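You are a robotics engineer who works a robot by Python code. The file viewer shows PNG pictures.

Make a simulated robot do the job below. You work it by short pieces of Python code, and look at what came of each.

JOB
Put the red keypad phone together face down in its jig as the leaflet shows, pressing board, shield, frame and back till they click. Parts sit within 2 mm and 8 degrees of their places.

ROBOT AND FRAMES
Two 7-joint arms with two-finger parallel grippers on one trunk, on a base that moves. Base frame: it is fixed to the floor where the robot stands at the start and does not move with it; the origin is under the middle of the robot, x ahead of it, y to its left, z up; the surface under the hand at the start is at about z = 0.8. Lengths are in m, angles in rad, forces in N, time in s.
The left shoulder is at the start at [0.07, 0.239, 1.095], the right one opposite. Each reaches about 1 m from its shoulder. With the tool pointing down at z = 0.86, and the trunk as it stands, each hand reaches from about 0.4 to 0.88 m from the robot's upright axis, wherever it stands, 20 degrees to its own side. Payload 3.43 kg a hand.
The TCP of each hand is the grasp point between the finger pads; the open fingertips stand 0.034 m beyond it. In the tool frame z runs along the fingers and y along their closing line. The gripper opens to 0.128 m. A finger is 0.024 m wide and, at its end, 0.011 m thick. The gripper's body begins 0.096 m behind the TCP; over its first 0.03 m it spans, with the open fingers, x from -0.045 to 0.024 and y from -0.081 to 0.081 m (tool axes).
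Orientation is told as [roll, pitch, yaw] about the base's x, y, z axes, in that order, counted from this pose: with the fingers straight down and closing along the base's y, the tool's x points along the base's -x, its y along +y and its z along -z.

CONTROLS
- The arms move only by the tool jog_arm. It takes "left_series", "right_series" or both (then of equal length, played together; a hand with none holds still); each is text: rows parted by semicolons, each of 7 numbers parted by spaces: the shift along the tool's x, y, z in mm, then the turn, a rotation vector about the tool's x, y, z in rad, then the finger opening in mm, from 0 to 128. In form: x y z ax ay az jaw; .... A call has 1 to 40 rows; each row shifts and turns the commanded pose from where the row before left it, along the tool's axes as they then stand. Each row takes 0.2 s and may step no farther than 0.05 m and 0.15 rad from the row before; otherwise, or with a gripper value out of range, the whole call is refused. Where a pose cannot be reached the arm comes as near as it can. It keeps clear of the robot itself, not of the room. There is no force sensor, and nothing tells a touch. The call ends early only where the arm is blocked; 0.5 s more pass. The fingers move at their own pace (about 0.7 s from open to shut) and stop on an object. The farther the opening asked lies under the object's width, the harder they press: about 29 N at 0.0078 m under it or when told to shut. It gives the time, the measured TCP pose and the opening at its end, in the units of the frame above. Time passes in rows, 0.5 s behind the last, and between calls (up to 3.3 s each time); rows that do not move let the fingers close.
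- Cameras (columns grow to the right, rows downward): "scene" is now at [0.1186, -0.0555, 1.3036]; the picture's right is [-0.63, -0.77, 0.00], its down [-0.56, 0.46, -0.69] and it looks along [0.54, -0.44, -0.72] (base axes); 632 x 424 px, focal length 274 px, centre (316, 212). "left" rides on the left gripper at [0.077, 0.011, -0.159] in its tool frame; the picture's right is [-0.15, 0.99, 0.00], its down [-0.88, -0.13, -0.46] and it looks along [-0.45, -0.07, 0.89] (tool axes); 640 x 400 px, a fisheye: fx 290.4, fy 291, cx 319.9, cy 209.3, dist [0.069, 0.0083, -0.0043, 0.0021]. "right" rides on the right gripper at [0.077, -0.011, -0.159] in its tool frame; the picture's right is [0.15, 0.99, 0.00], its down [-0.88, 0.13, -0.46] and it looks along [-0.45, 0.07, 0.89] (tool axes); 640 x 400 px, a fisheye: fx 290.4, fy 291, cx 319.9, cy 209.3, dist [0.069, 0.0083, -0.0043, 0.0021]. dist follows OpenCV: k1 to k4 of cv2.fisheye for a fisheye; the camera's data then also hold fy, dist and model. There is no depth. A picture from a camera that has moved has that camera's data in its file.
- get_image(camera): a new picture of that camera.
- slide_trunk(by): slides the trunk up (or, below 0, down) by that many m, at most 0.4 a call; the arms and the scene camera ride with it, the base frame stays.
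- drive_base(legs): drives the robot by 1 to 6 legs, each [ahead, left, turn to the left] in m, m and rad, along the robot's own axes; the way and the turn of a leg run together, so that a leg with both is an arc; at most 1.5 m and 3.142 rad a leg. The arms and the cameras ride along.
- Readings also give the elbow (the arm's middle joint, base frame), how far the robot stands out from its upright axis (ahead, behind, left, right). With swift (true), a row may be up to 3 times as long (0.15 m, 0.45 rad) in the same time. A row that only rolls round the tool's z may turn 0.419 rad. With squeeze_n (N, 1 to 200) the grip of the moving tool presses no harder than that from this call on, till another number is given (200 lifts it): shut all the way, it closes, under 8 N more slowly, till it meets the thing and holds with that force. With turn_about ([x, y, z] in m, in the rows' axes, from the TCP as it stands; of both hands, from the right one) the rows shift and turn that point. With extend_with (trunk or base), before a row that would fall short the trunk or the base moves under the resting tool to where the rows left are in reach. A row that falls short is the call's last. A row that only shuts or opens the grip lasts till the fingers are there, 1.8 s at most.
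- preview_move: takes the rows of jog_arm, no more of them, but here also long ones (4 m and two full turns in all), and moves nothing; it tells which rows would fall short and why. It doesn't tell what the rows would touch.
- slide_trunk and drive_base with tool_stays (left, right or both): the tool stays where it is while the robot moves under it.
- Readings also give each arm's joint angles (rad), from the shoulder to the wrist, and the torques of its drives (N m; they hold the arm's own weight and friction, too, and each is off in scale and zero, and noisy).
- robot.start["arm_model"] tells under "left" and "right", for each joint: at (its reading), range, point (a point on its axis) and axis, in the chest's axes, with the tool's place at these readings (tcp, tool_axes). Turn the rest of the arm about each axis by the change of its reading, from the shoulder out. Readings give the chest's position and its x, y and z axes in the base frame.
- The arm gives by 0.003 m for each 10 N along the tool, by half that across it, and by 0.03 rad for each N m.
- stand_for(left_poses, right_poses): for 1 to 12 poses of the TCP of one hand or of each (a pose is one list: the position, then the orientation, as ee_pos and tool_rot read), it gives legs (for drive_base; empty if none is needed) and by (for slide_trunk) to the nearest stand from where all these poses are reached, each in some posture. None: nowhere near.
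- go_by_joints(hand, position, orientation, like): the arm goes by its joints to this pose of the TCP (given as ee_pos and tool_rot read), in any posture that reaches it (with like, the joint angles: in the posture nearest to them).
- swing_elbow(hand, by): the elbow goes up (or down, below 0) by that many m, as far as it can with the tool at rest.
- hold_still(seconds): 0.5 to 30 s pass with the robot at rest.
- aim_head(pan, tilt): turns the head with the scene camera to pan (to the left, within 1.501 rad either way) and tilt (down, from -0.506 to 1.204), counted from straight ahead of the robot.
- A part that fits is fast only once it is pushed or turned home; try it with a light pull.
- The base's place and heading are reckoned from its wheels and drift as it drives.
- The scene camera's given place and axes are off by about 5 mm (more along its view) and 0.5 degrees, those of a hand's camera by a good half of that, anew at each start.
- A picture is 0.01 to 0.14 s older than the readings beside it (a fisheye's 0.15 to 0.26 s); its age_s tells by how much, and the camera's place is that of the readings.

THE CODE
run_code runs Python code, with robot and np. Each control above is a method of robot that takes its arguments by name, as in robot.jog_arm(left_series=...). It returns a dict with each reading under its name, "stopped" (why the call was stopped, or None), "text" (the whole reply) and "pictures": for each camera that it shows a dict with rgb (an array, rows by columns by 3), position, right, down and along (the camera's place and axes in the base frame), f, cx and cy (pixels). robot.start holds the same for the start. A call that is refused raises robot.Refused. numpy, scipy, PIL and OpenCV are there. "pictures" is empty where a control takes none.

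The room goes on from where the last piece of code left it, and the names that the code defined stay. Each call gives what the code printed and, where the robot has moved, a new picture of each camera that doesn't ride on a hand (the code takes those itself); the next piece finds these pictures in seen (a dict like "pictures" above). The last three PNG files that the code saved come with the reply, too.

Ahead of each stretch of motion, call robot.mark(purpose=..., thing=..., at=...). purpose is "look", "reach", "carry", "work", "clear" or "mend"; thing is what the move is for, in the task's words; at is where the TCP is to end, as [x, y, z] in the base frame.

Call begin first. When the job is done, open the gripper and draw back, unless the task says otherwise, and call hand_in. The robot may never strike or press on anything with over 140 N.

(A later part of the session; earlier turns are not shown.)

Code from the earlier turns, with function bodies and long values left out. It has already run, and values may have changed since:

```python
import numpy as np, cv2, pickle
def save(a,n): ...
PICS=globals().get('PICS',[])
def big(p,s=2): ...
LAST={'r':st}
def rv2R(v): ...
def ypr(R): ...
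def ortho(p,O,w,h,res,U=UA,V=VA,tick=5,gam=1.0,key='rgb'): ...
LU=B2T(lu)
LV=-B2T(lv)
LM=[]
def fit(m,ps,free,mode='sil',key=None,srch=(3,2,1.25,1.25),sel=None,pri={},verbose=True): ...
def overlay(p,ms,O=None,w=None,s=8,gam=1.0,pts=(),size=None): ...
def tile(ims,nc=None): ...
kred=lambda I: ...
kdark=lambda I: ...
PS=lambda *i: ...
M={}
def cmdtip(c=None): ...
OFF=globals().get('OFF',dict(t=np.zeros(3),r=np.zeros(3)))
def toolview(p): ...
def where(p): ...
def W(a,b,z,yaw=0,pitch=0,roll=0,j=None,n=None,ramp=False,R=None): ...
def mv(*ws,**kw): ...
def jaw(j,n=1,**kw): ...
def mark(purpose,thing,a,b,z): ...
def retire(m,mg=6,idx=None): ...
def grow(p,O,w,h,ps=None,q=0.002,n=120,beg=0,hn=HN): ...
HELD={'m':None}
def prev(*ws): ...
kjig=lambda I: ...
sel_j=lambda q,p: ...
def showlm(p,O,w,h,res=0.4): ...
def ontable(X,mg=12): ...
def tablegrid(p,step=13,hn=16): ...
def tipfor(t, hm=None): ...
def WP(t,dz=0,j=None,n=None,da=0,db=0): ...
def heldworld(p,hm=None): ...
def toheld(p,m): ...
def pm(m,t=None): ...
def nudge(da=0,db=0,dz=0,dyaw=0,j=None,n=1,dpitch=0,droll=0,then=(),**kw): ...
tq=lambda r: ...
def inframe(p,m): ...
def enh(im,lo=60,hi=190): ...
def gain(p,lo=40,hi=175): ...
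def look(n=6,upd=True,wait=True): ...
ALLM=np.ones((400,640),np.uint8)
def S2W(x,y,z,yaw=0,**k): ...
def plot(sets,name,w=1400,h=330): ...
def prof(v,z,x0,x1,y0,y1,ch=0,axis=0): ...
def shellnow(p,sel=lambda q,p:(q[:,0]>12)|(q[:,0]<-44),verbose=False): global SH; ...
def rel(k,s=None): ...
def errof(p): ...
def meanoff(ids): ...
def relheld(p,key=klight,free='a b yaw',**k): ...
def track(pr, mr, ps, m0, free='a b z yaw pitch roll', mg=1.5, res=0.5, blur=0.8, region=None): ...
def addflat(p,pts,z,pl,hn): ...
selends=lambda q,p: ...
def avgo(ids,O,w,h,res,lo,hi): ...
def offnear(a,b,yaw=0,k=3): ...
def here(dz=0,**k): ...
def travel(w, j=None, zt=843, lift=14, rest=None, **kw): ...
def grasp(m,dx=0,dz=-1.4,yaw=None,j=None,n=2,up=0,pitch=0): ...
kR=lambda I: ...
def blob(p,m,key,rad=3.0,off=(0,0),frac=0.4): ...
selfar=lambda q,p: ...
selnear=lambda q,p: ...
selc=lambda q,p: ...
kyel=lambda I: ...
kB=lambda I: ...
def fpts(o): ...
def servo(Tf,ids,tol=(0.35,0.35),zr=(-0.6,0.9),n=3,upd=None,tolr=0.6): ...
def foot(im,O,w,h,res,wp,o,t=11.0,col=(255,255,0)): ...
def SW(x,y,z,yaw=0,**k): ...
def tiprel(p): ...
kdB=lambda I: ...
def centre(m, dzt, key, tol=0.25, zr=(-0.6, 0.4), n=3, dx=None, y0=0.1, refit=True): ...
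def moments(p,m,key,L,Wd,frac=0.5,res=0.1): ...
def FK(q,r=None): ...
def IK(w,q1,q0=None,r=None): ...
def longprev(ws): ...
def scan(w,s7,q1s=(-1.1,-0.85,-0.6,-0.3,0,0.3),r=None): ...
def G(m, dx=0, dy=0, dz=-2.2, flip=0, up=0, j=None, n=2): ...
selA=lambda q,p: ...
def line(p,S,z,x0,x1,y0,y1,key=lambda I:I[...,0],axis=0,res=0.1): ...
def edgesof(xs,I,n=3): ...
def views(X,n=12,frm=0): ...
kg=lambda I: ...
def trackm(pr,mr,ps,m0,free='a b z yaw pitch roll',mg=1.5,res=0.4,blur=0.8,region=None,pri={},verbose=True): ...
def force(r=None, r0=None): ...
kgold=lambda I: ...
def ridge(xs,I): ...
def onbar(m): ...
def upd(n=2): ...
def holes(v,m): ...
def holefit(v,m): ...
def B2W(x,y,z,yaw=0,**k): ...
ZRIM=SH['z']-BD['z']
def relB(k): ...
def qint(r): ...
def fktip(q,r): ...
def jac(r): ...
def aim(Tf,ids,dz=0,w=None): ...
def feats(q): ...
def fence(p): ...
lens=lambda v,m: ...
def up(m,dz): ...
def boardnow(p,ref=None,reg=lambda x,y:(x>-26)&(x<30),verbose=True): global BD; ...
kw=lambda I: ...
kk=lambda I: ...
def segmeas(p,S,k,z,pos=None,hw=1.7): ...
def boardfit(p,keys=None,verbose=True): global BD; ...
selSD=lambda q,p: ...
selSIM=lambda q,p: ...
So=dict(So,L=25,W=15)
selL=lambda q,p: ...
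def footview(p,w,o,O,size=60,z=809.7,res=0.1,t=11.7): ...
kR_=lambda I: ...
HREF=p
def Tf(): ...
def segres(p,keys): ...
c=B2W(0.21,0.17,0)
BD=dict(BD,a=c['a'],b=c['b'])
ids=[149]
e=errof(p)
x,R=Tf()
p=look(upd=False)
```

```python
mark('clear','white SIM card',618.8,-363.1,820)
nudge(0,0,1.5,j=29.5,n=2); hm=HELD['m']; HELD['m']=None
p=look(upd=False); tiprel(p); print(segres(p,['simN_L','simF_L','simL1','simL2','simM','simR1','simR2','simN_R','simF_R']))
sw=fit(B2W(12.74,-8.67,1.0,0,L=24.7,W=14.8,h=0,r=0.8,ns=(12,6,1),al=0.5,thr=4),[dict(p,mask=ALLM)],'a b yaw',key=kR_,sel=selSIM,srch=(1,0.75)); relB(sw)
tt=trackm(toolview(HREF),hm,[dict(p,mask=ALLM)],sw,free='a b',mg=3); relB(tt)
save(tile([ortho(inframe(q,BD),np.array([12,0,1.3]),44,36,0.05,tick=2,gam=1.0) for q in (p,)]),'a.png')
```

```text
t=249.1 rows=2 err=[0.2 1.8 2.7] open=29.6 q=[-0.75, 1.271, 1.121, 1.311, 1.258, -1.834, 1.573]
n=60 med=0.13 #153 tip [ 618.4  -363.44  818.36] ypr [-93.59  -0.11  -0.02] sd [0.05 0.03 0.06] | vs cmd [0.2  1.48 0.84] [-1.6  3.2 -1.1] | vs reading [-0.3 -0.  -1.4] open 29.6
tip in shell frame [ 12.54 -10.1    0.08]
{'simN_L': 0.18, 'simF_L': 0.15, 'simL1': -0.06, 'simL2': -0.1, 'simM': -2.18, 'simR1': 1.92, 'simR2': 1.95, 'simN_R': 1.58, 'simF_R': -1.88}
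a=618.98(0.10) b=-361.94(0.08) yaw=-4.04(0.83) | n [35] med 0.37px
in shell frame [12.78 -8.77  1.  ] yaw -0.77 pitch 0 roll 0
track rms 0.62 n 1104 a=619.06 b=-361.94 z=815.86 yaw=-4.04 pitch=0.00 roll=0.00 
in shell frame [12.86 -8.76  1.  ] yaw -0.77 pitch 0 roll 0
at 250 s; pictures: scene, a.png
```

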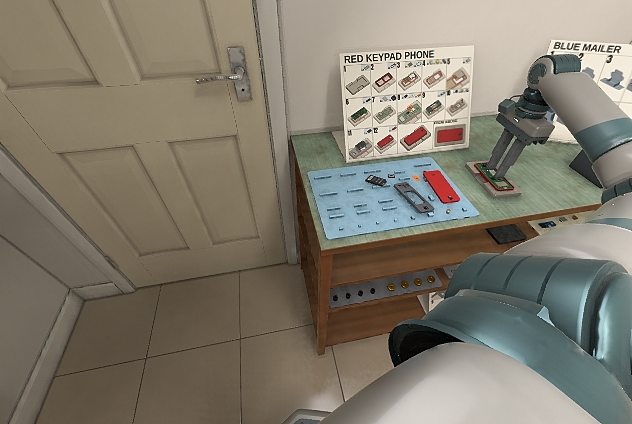

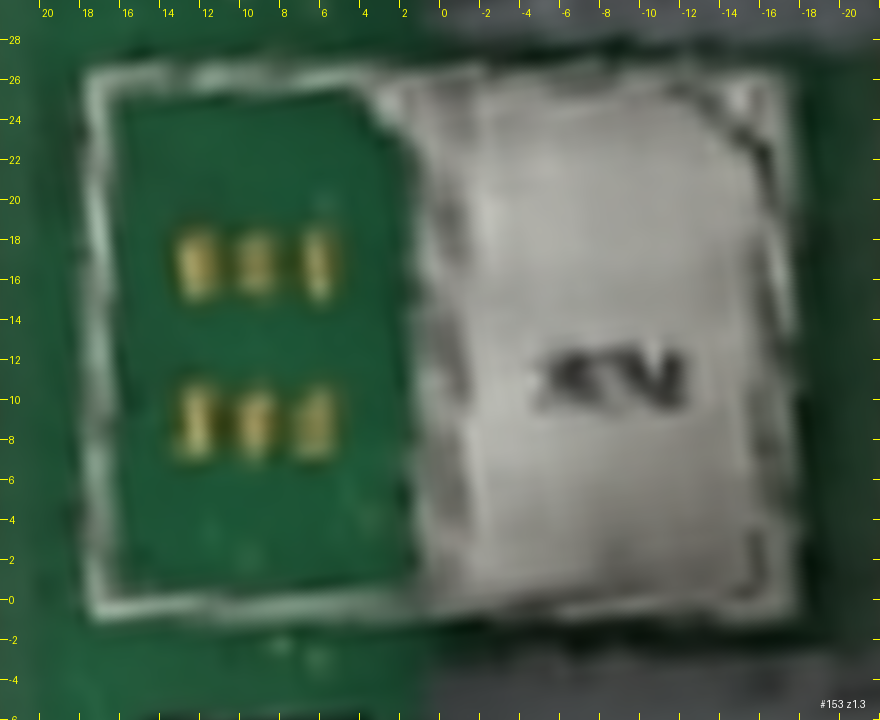

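```python
g=G(So,0,2.0,-0.2,-90); mark('reach','orange SIM card',*g['t'])
save(tile([footview(PICS[i],g,29,(652,-141),76) for i in (111,103)]),'b.png')
OFF['t']=np.array([0.5,1.0,0.6])
r=travel(G(So,0,2.0,-0.2,-90,up=13),j=32,zt=840,lift=12)
p=look(upd=False)
h=toheld(p,So); pm(h); fit(h,[toolview(p)],'a b yaw',key=kred,sel=selSIM)
save(tile([big(p,1),overlay(p,[So],w=40,size=600)]),'a.png')
```

```text
t=252.0 rows=9 err=[0.9 1.4 1.7] open=31.7 q=[-0.81, 1.478, 0.881, 1.721, 1.517, -1.646, 1.981]
n=165 med=0.29 #154 tip [ 652.58 -139.03  817.36] ypr [-80.88   0.04   0.02] sd [0.03 0.02 0.04] | vs cmd [0.69 1.67 1.3 ] [-1.2  0.9  0.2] | vs reading [ 0.2  0.1 -0.6] open 31.7
a=2.64 b=-0.30 z=-13.50 yaw=89.91 pitch=0.02 roll=-0.04 
a=2.67(0.06) b=-0.34(0.07) yaw=89.97(0.51) | n [37] med 0.12px
at 252 s; pictures: scene, b.png, a.png
```

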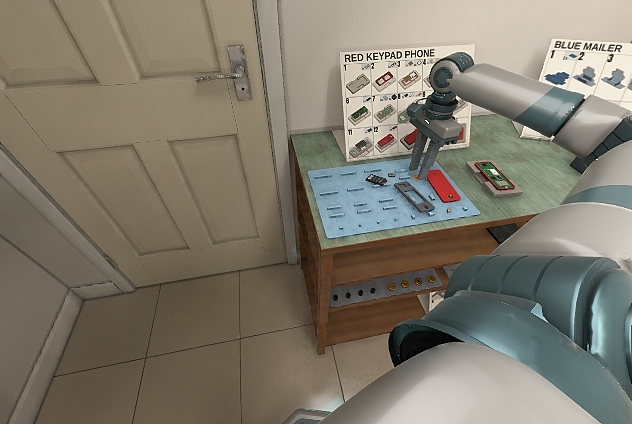

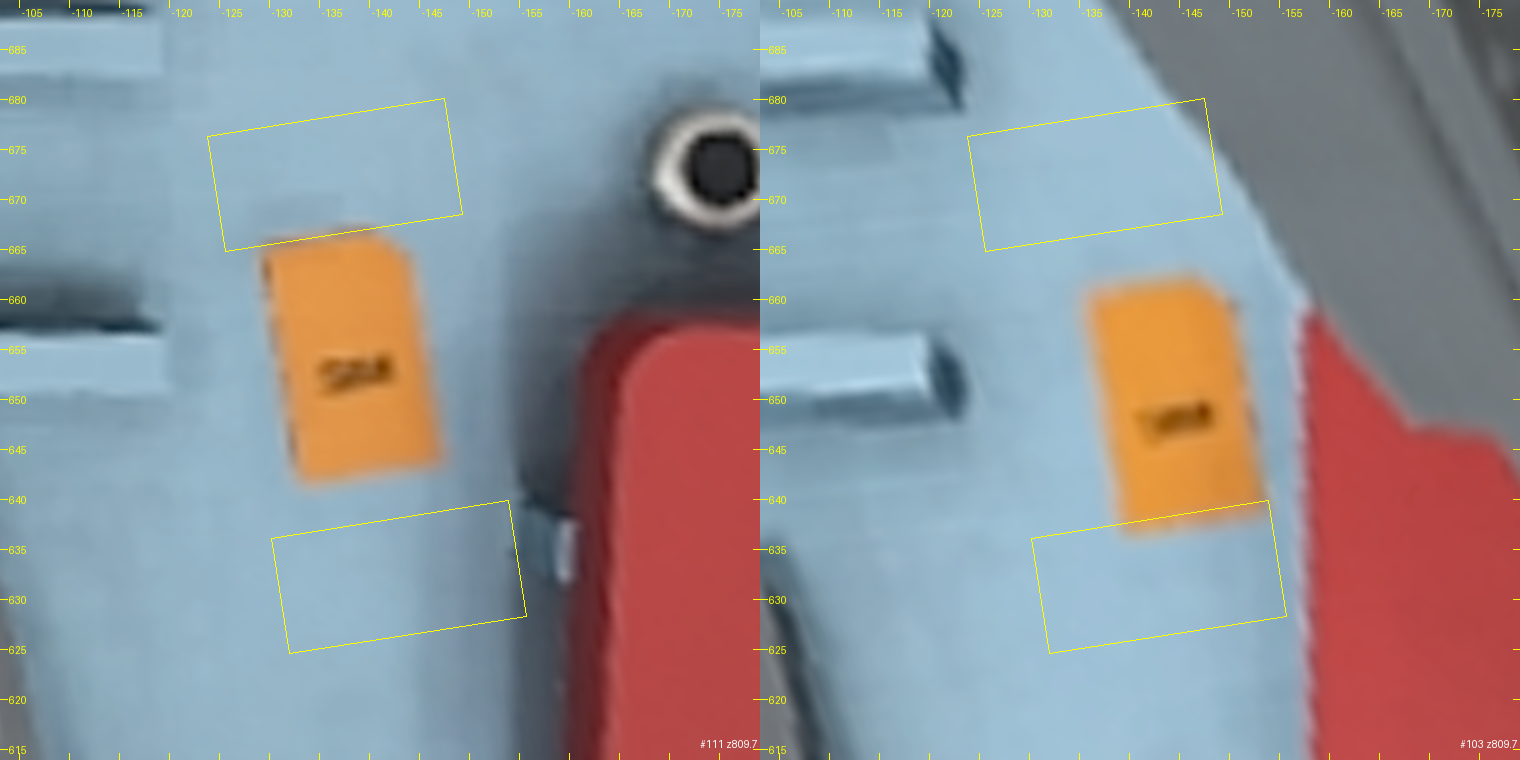

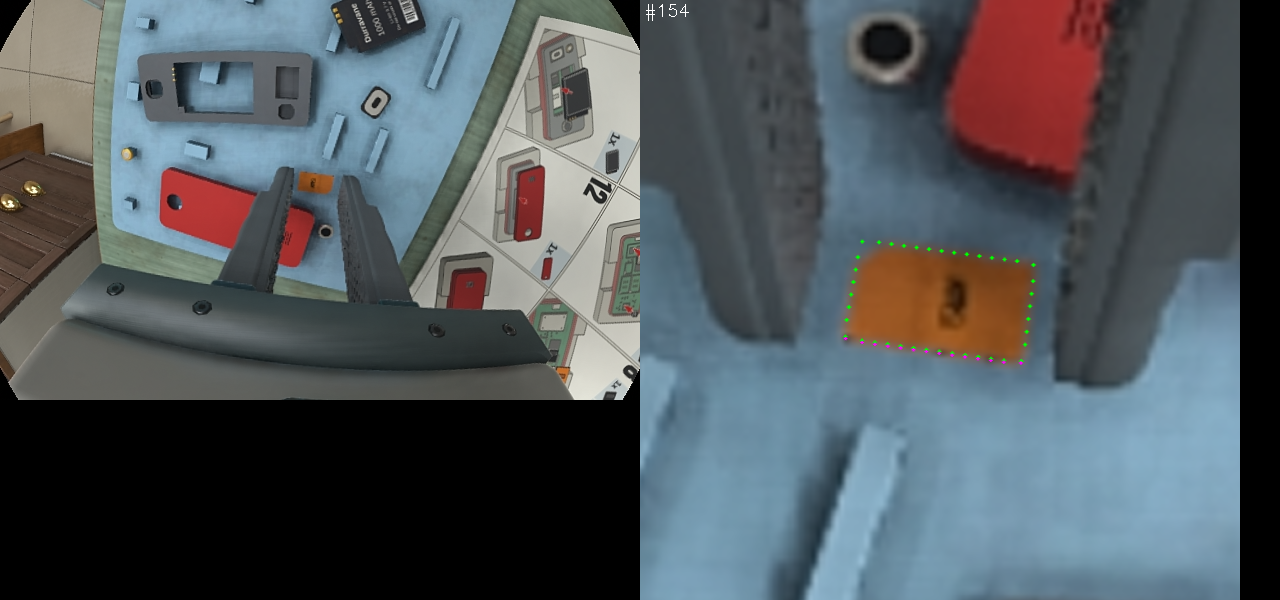

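```python
OFF['t']=np.array([0.65,1.45,1.2]); OFF['r']=errof(p)[1]; r0=LAST['r']
mv(G(So,-0.1,1.4,-0.95,-90,up=3,n=1,j=28.3),G(So,-0.1,1.4,-0.95,-90,n=1,j=28.3)); p=look(upd=False)
h=toheld(p,So); pm(h); h=fit(h,[toolview(p)],'a b yaw',key=kred,sel=selSIM); print(force(None,r0))
```

```text
t=253.3 rows=2 err=[1.4 0.3 3.4] open=27.4 q=[-0.819, 1.475, 0.855, 1.717, 1.51, -1.611, 1.976]
n=136 med=0.35 #155 tip [ 652.53 -141.01  803.51] ypr [-80.84   0.05  -0.07] sd [0.03 0.02 0.04] | vs cmd [0.8  0.75 1.8 ] [-0.6  2.2  2.4] | vs reading [-0.4 -0.1 -1.1] open 27.4
a=0.69 b=0.06 z=0.36 yaw=89.88 pitch=-0.07 roll=-0.05 
a=0.71(0.06) b=0.04(0.08) yaw=89.90(0.55) | n [37] med 0.21px
[-1.   0.3  3.1]
at 254 s; pictures: scene
```

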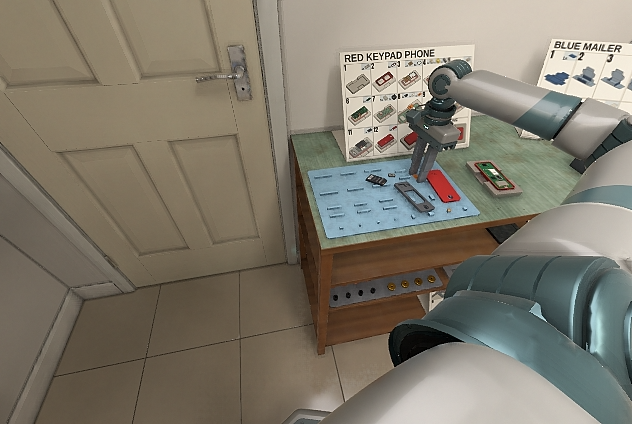

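```python
r=jaw(0,squeeze_n=6)
p=look(upd=False); h=toheld(p,So); pm(h); h=fit(dict(h,b=0.1,z=0.25,pitch=0,roll=0),[toolview(p)],'a b yaw',key=kred,sel=selSIM)
assert 23.5<p['o']<25.6 and abs(h['yaw']-90)<2
HELD['m']=h; HREF=p; retire(So,mg=3)
c=B2W(0.14,-0.05,0); BD=dict(BD,a=c['a'],b=c['b'])
def Tf(): return tipfor(B2W(12.74,8.97,ZRIM-0.3+HELD['m']['z'],0))
x,R=Tf(); print(x,ypr(R)); mark('carry','orange SIM card',*x)
e=[errof(PICS[i]) for i in (149,150,151,152,153)]; OFF['t']=np.mean([q[0] for q in e],0); OFF['r']=np.mean([q[1] for q in e],0); print(OFF)
r=travel(W(*(x+[0,0,3.5]),R=R),zt=840,lift=20)
p=look(upd=False); tiprel(p); relB(heldworld(p))
hh=fit(HELD['m'],[toolview(p)],'a b yaw',key=kred,sel=selSIM)
print(segres(p,['simL1','simL2','sdN','sdF','sdL','fN','fF','fL','fR']))
save(tile([ortho(inframe(p,BD),np.array([0,0,1.5]),60,130,0.12,tick=5,gam=0.8),overlay(toolview(p),[HELD['m']],w=20,size=600,gam=0.9)]),'a.png')
```

```text
t=254.4 open=24.3 stopped=None
n=133 med=0.36 #156 tip [ 652.71 -140.95  803.5 ] ypr [-80.85   0.02  -0.06] sd [0.03 0.02 0.04] | vs cmd [0.98 0.82 1.79] [-0.9  2.   2.3] | vs reading [-0.5 -0.  -1.1] open 24.3
a=0.72 b=-0.13 z=0.36 yaw=89.88 pitch=-0.06 roll=-0.02 
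a=0.88(0.06) b=0.08(0.08) yaw=90.44(0.50) | n [37] med 0.15px
[ 620.06932197 -343.4043107   817.981486  ] [-93.70680002   0.           0.        ]
{'t': array([0.45765469, 1.69868109, 1.30247913]), 'r': array([-0.00173193,  0.00174138, -0.00099384])}
t=257.4 rows=9 err=[0.2 0.1 1.3] open=24.3 q=[-0.791, 1.281, 1.138, 1.356, 1.3, -1.833, 1.63]
n=62 med=0.14 #157 tip [ 621.06 -344.35  819.62] ypr [-93.58  -0.03  -0.16] sd [0.06 0.03 0.06] | vs cmd [ 1.45  0.75 -0.56] [-2.1  4.6  1.3] | vs reading [ 0.9  0.5 -1. ] open 24.3
tip in shell frame [14.12  9.11  1.34]
in shell frame [13.79  8.08  5.01] yaw 0.13 pitch 0.16 roll -0.03
a=0.83(0.05) b=0.19(0.08) yaw=90.32(0.49) | n [37] med 0.14px
{'simL1': 0.05, 'simL2': 0.02, 'sdN': -1.42, 'sdF': 0.01, 'sdL': -0.48, 'fN': -0.06, 'fF': -0.37, 'fL': -0.33, 'fR': 0.31}
at 258 s; pictures: scene, a.png
```

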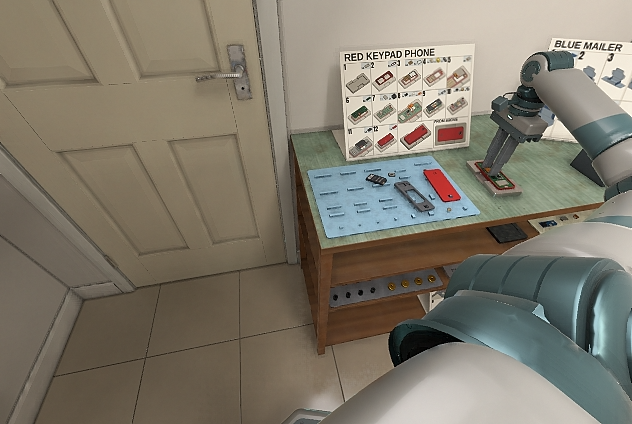

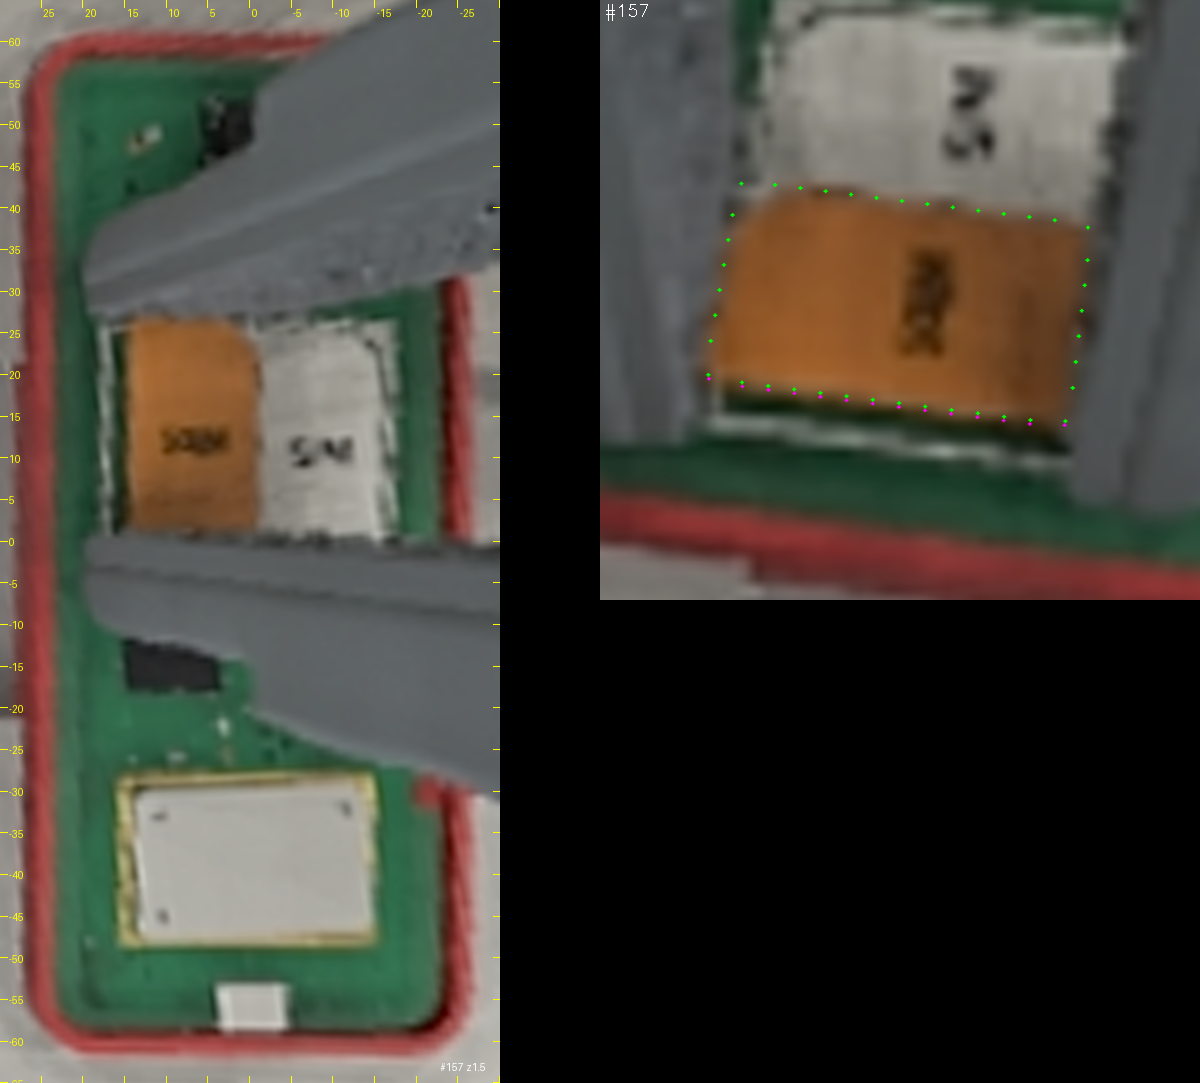

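```python
for i in (149,151,153,157): print(i,segres(PICS[i],['fN','fF','fL','fR','simL1','simL2']))
HELD['m']=dict(HELD['m'],a=0.86,b=0.14,yaw=90.3)
ids=[157]; e=errof(p); OFF['t']=e[0]*0.75+0.25*OFF['t']; OFF['r']=e[1]
x,R=Tf(); mv(W(*(x+[0,0,0.2]),R=rv2R(OFF['r'])@cmdtip()[1])); p=look(upd=False); tiprel(p); relB(heldworld(p)); ids.append(p['idx']); print(segres(p,['fN','fF','fL','fR','simL1','simL2']))
```

```text
149 {'fN': -0.02, 'fF': -0.46, 'fL': -0.28, 'fR': 0.16, 'simL1': 0.08, 'simL2': 0.05}
151 {'fN': -0.14, 'fF': -0.46, 'fL': -0.3, 'fR': 0.19, 'simL1': 0.07, 'simL2': 0.02}
153 {'fN': 0.16, 'fF': -0.31, 'fL': -0.35, 'fR': 0.13, 'simL1': -0.01, 'simL2': -0.06}
157 {'fN': -0.06, 'fF': -0.37, 'fL': -0.33, 'fR': 0.31, 'simL1': 0.05, 'simL2': 0.02}
t=258.7 rows=1 err=[0.9 1.2 1.1] open=24.3 q=[-0.792, 1.279, 1.133, 1.365, 1.297, -1.833, 1.637]
n=64 med=0.14 #158 tip [ 619.73 -343.3   817.98] ypr [-93.56  -0.06  -0.18] sd [0.06 0.03 0.06] | vs cmd [ 0.93  1.11 -0.3 ] [-2.6  5.   1.5] | vs reading [ 0.1  0.2 -1.3] open 24.3
tip in shell frame [12.73 10.08 -0.3 ]
in shell frame [12.46  9.08  3.37] yaw 0.01 pitch 0.18 roll -0.06
{'fN': -0.05, 'fF': -0.37, 'fL': -0.34, 'fR': 0.23, 'simL1': -2.04, 'simL2': -2.0}
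at 259 s; pictures: scene
```

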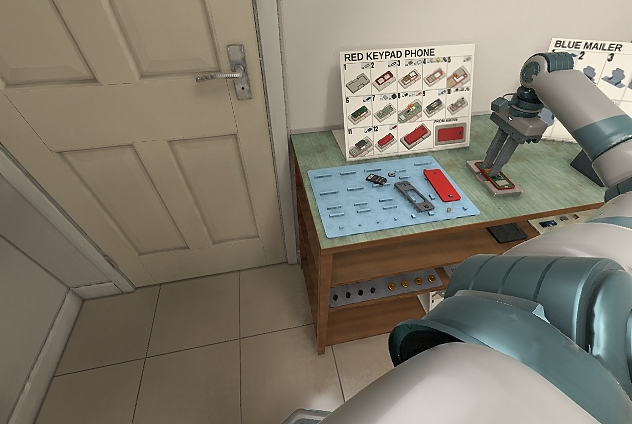

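```python
mark('clear','orange SIM card',619.7,-343.3,818)
jaw(29); hm=HELD['m']; HELD['m']=None
p=look(upd=False); tiprel(p)
so=fit(B2W(12.64,8.97,1.0,0,L=24.7,W=14.7,h=0,r=0.8,ns=(12,6,1),al=0.5,thr=4),[dict(p,mask=ALLM)],'a b yaw',key=kred,sel=selSIM,srch=(1.25,1)); relB(so)
save(tile([ortho(inframe(q,BD),np.array([12,0,1.3]),44,36,0.05,tick=2,gam=1.0) for q in (p,)]),'a.png')
print(views([574,-92,812],14))
save(tile([overlay(PICS[i],[],O=[578,-92,810],w=75,size=520,gam=0.7) for i in (154,137,131,103,85,100)],3),'b.png')
```

```text
t=259.5 open=29.4 stopped=None
n=63 med=0.12 #159 tip [ 619.98 -343.49  818.52] ypr [-93.57  -0.06  -0.27] sd [0.06 0.03 0.06] | vs cmd [1.18 0.93 0.24] [-2.5  6.6  1.4] | vs reading [ 0.3  0.6 -2. ] open 29.4
tip in shell frame [13.    9.91  0.24]
a=619.87(0.09) b=-344.19(0.07) yaw=-3.01(0.58) | n [37] med 0.24px
in shell frame [12.52  9.06  1.  ] yaw 0.26 pitch 0 roll 0
[(188, 155, (58, 25, 177)), (204, 138, (-41, 94, 177)), (213, 78, (-114, -28, 177)), (226, 102, (20, 132, 182)), (243, 15, (-28, -85, 226)), (245, 132, (-147, 69, 184)), (246, 27, (-89, 137, 183)), (256, 8, (-35, 67, 244)), (256, 56, (-139, 113, 183)), (263, 103, (-28, -147, 216)), (275, 147, (-123, 170, 177)), (277, 11, (-1, 149, 234)), (278, 14, (18, 209, 182)), (288, 61, (-142, 160, 194))]
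at 260 s; pictures: scene, a.png, b.png
```

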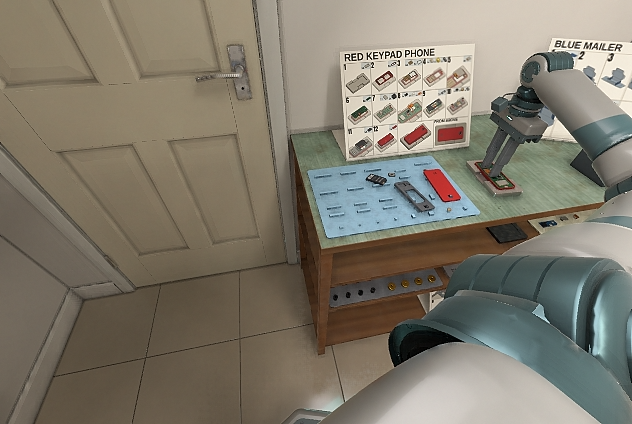

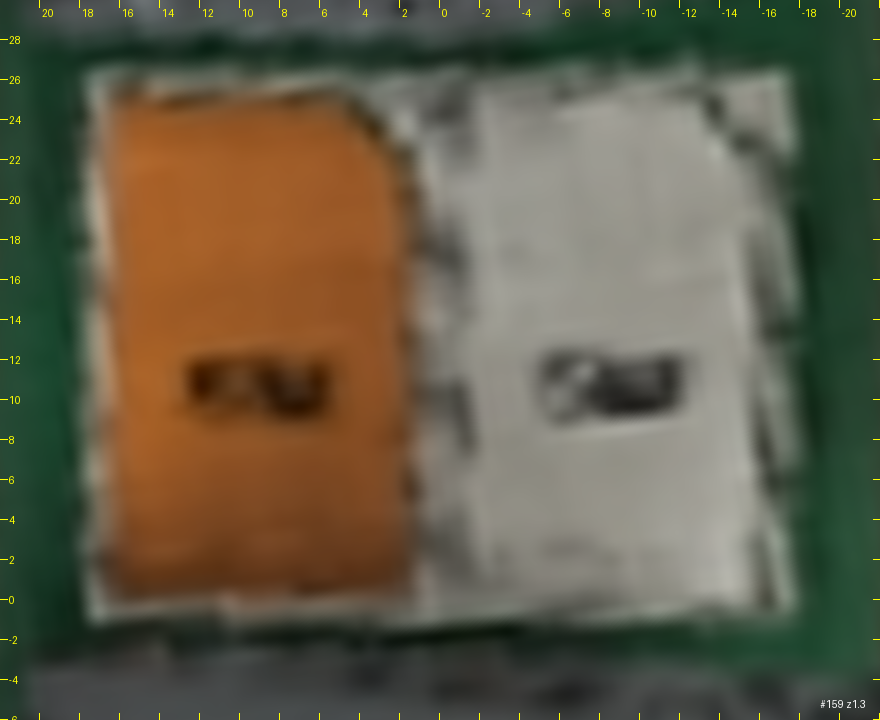

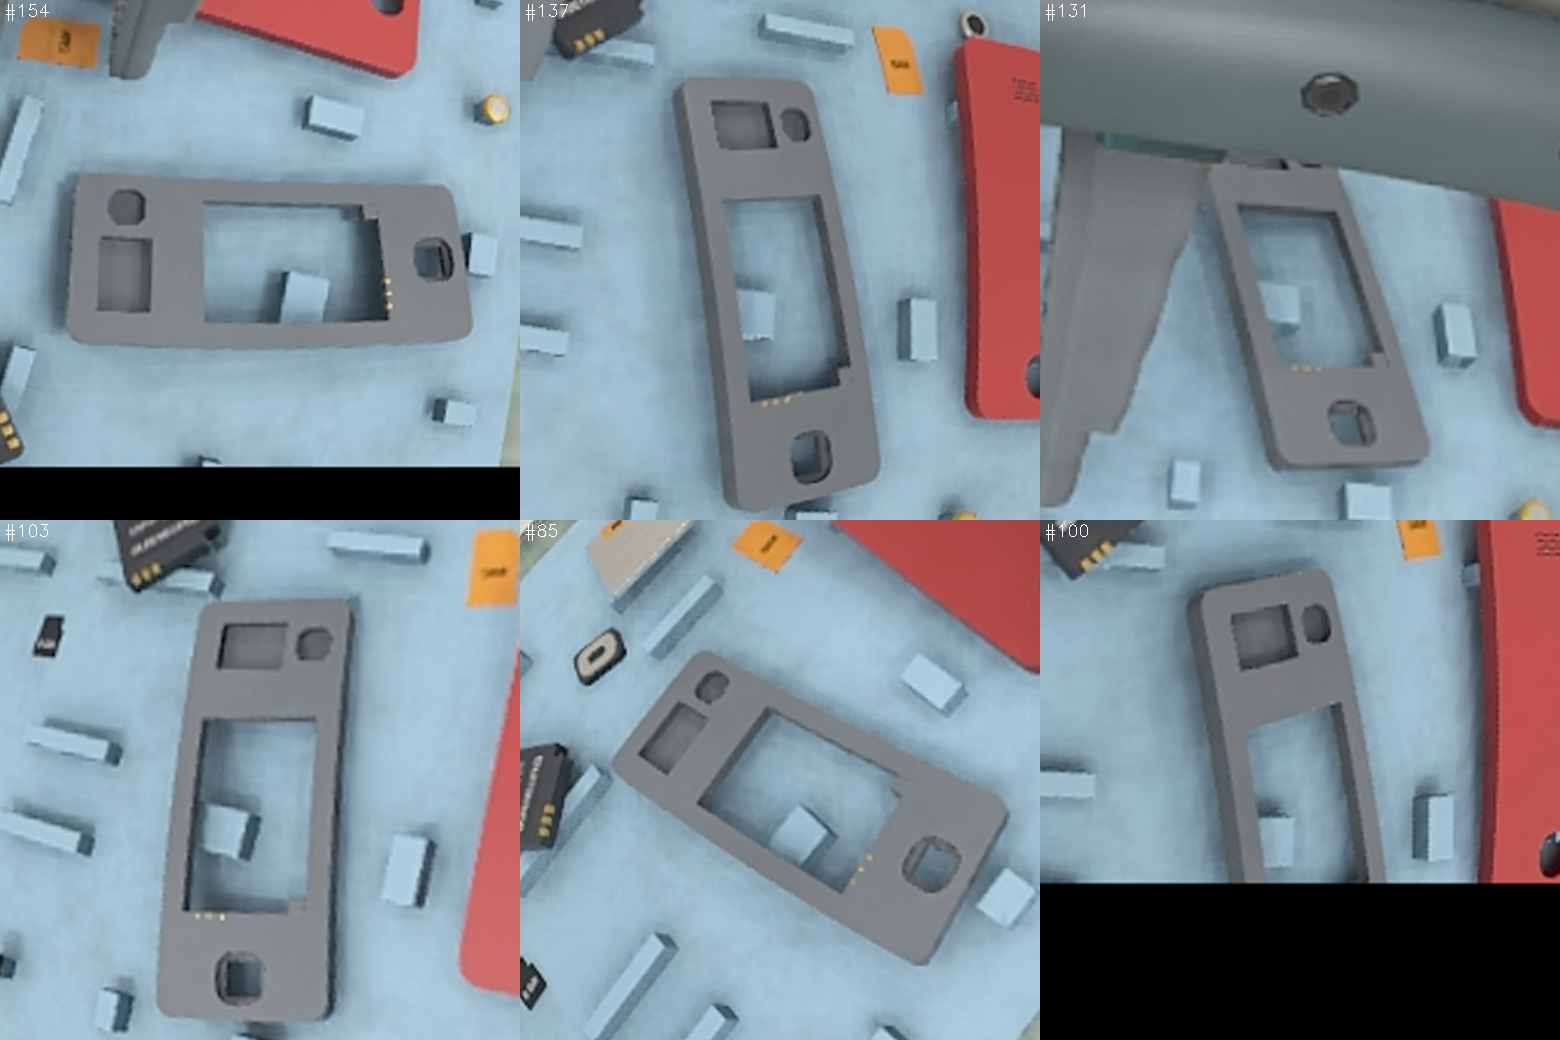

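```python
upd()
ps=PS(154,155,137,103,85,15,8,11,131)
kgrey=lambda I:(I[...,0]-I[...,2])/(I.sum(2)+30)*600
Fr=dict(a=574,b=-91,z=812,L=116.5,W=46.7,h=6,r=5,yaw=13,pitch=0,roll=10,ns=(30,12,3))
Fr=fit(Fr,ps,'a b z yaw pitch roll',key=kgrey,srch=(7,5,3)); Fr=fit(Fr,ps,'a b z yaw pitch roll L W h r',key=kgrey,srch=(3,2,1.25,1.25))
Fr2=fit(Fr,ps,'a b z yaw pitch roll L W h r',key=kdark,srch=(1.5,1.25))
save(tile([overlay(q,[Fr],w=70,size=520,gam=0.7) for q in ps[:6]],3),'a.png')
print(LU,LV)
best=[]
X=np.array([l['X'] for l in LM if l['k']==1 and l.get('sd',9)<1.5]); c=np.linalg.lstsq(np.c_[np.ones(len(X)),X[:,1],X[:,2]],X[:,0],rcond=None)[0]
def LP(b,z): return np.array([c[0]+c[1]*b+c[2]*z,b,z])
save(tile([ortho(PICS[i],LP(-255,925),270,110,0.2,U=LU,V=LV,tick=0) for i in (3,4,5)],1),'b.png')
```

```text
BA pics 116 pts 1241 obs 21617 med 0.101 >1px 0.00 | t [  76.37   -8.34 -151.63] sd [0.1  0.09 0.34] rot [ 4.  -0.9 -0.5] gap 1.56 g [ 1.1  3.9 -0.1] [-0.1 -0.6  3. ] h [-1.43 -0.04  0.29]
a=573.18(0.03) b=-92.90(0.02) z=812.75(0.03) yaw=12.82(0.03) pitch=0.51(0.06) roll=10.22(0.10) | n [96, 96, 96, 96, 96, 96, 91, 75, 52] med 0.26px
a=572.99(0.03) b=-92.60(0.03) z=812.44(0.06) yaw=12.82(0.03) pitch=0.46(0.06) roll=8.24(0.17) L=117.24(0.07) W=46.62(0.05) h=4.33(0.16) r=5.85(0.13) | n [96, 96, 96, 96, 96, 96, 91, 75, 52] med 0.29px
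a=573.02(0.04) b=-92.63(0.02) z=813.12(0.06) yaw=12.86(0.03) pitch=0.24(0.06) roll=8.88(0.13) L=117.41(0.09) W=47.54(0.05) h=6.36(0.14) r=5.27(0.13) | n [77, 79, 85, 86, 90, 74, 74, 68, 52] med 0.18px
[-0.00892548 -0.99996017  0.        ] [-0.47593659  0.00424813 -0.87946934]
Traceback (most recent call last):
  File "code210", line 12, in <module>
    save(tile([ortho(PICS[i],LP(-255,925),270,110,0.2,U=LU,V=LV,tick=0) for i in (3,4,5)],1),'b.png')
               ~~~~~^^^^^^^^^^^^^^^^^^^^^^^^^^^^^^^^^^^^^^^^^^^^^^^^^^^
KeyError: 'C'
at 260 s; pictures: a.png
```

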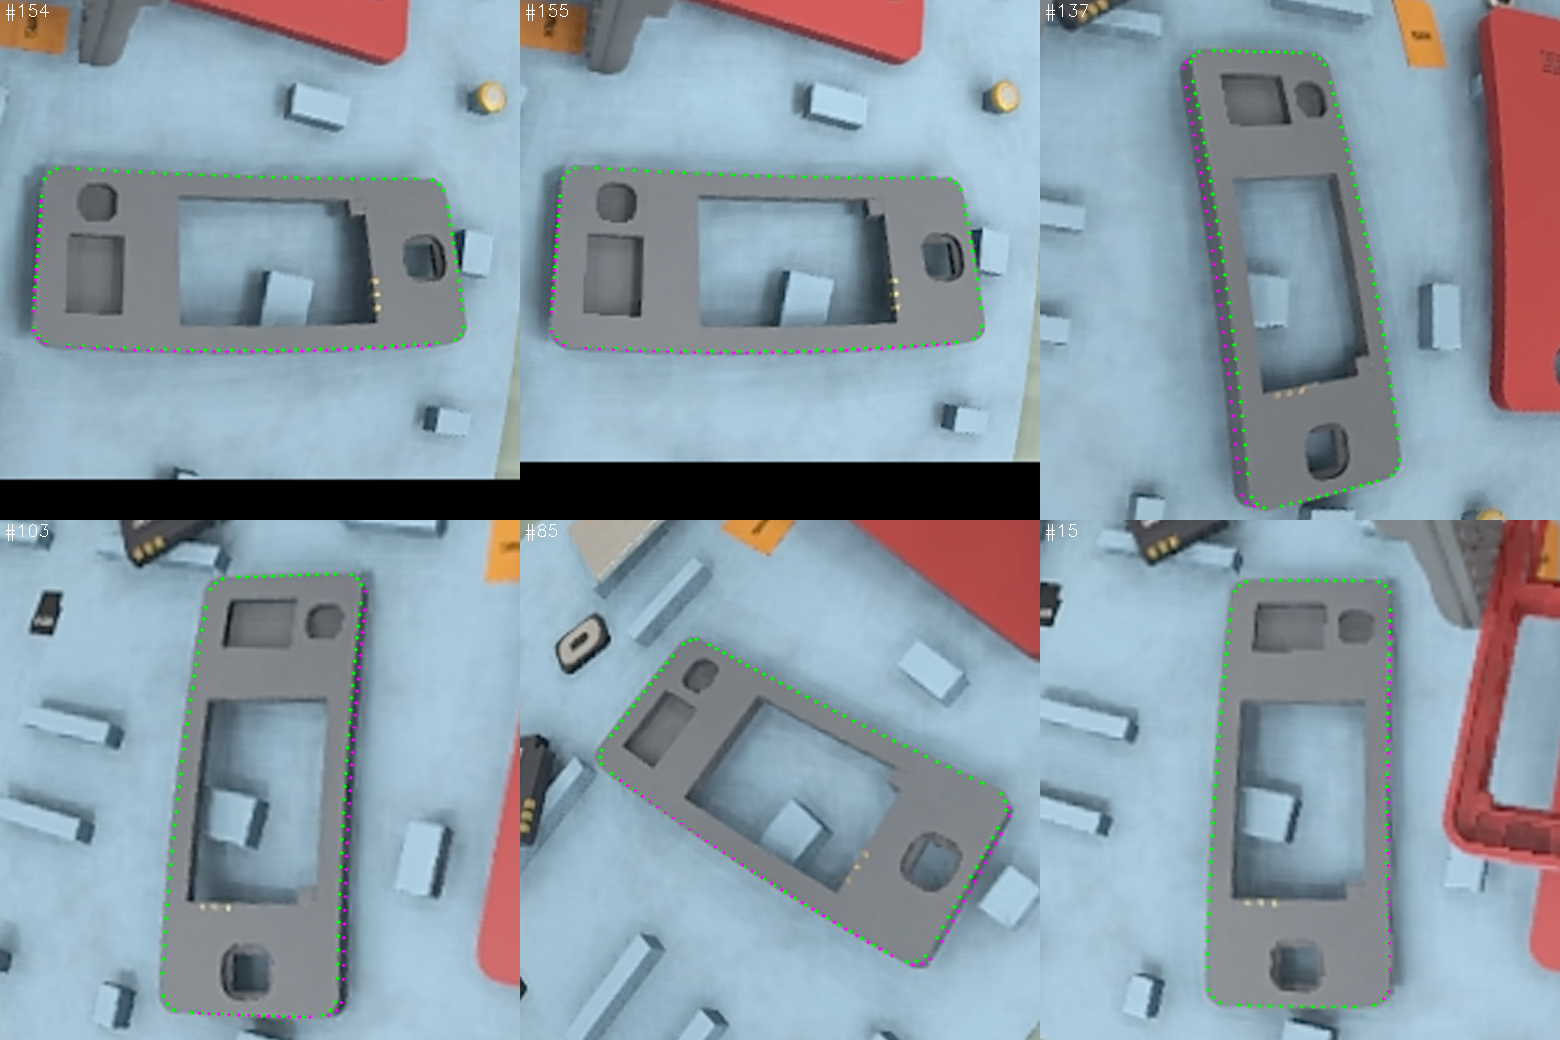

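```python
print([(i,'C' in PICS[i]) for i in range(2,11)])
ims=[ortho(PICS[i],LP(-215,915),300,95,0.22,U=LU,V=LV,tick=0) for i in (4,5,6) if 'C' in PICS[i]]
save(tile(ims,1),'b.png')
Fr=dict(Fr2)
save(tile([ortho(inframe(PICS[i],Fr),np.array([0,0,0.]),54,124,0.115,tick=2,gam=0.75) for i in (155,137,85)]),'a.png')
```

```text
[(2, True), (3, False), (4, True), (5, True), (6, True), (7, False), (8, True), (9, True), (10, False)]
at 260 s; pictures: b.png, a.png
```

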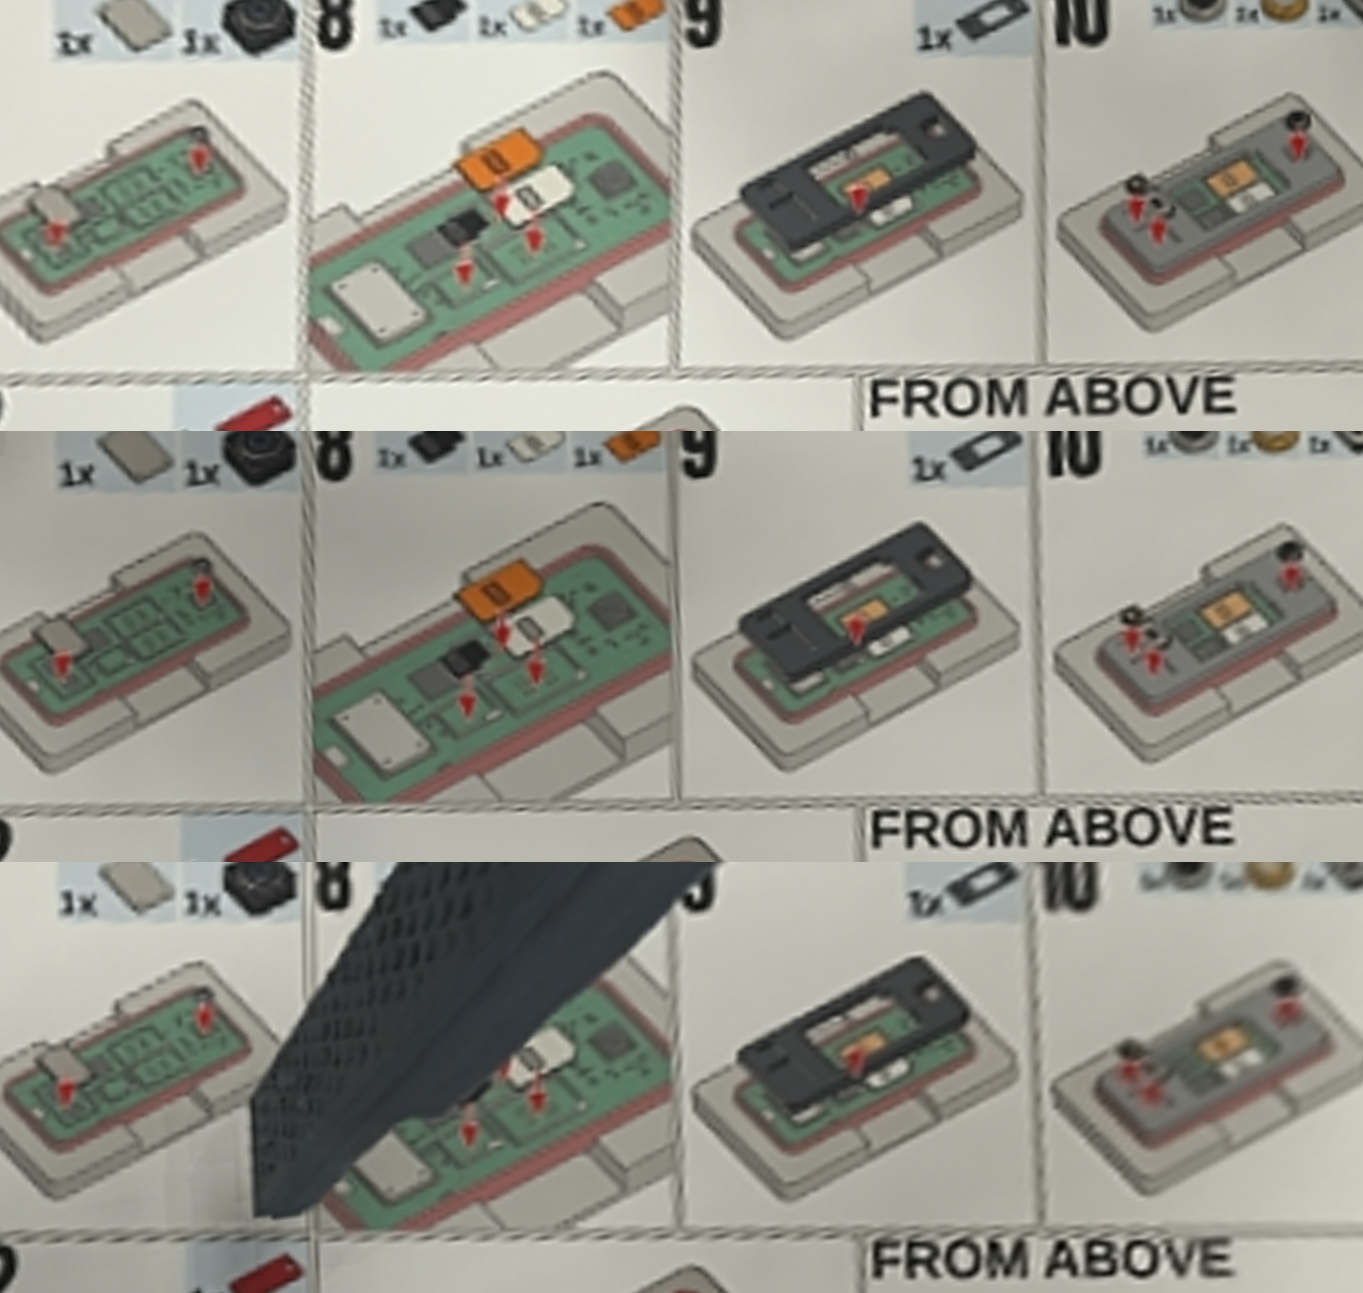

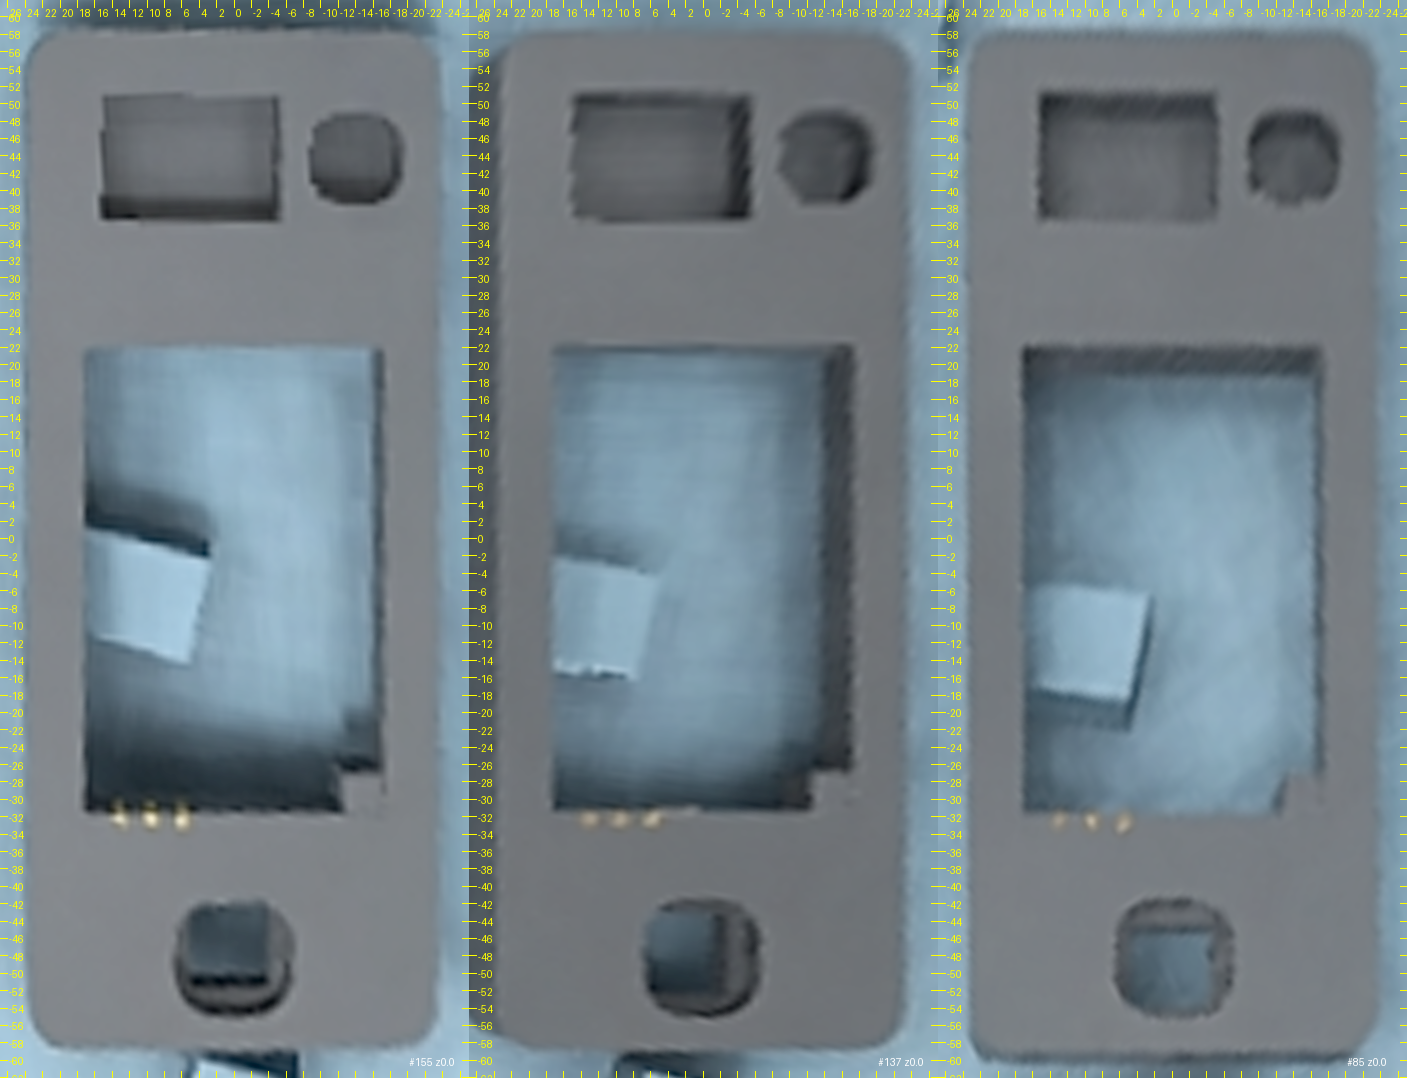

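```python
src=open('lib2.py').read().replace('/0.14)','/0.1485)'); exec(src)
src=open('lib11.py').read().replace('/7.6)','/8.35)'); exec(src)
Fr=dict(Fr,pitch=0.3,ns=(30,12,3)); M['frame']=Fr
g=G(Fr,1.5,0,-2.6,180); mark('reach','frame',*g['t'])
save(tile([footview(PICS[i],g,52,(574,-92),110,res=0.16) for i in (155,137)]),'b.png')
OFF['t']=np.array([0.8,1.0,0.2]); OFF['r']=np.array([-0.002,0.005,0.001])
w=G(Fr,1.5,0,-2.6,180,up=12,j=56); print(ypr(w['R']),w['yawto'])
r=travel(w,j=56,zt=843,lift=13)
p=look(upd=False)
h=toheld(p,Fr); pm(h); fit(h,[toolview(p)],'a b yaw',key=kdark)
save(tile([big(p,1),overlay(p,[Fr],w=72,size=700,gam=0.7)]),'a.png')
```

```text
[-167.13797252   -0.3          -8.88131896] 192.8620274819405
t=268.5 rows=39 err=[-0.7  0.2  1.2] open=56.3 q=[-0.831, 1.312, 1.005, 1.951, 1.609, -1.71, -2.686]
n=150 med=0.17 #160 tip [573.52 -94.83 822.16] ypr [-167.25   -0.05   -9.11] sd [0.03 0.03 0.04] | vs cmd [-0.54 -0.13 -0.04] [ 2.9  1.6 -1. ] | vs reading [ 0.2  0.2 -1.1] open 56.3
a=-0.01 b=-0.79 z=-9.29 yaw=-179.93 pitch=0.26 roll=-0.23 
a=0.20(0.11) b=-0.84(0.05) yaw=-180.05(0.08) | n [60] med 0.25px
at 269 s; pictures: scene, b.png, a.png
```

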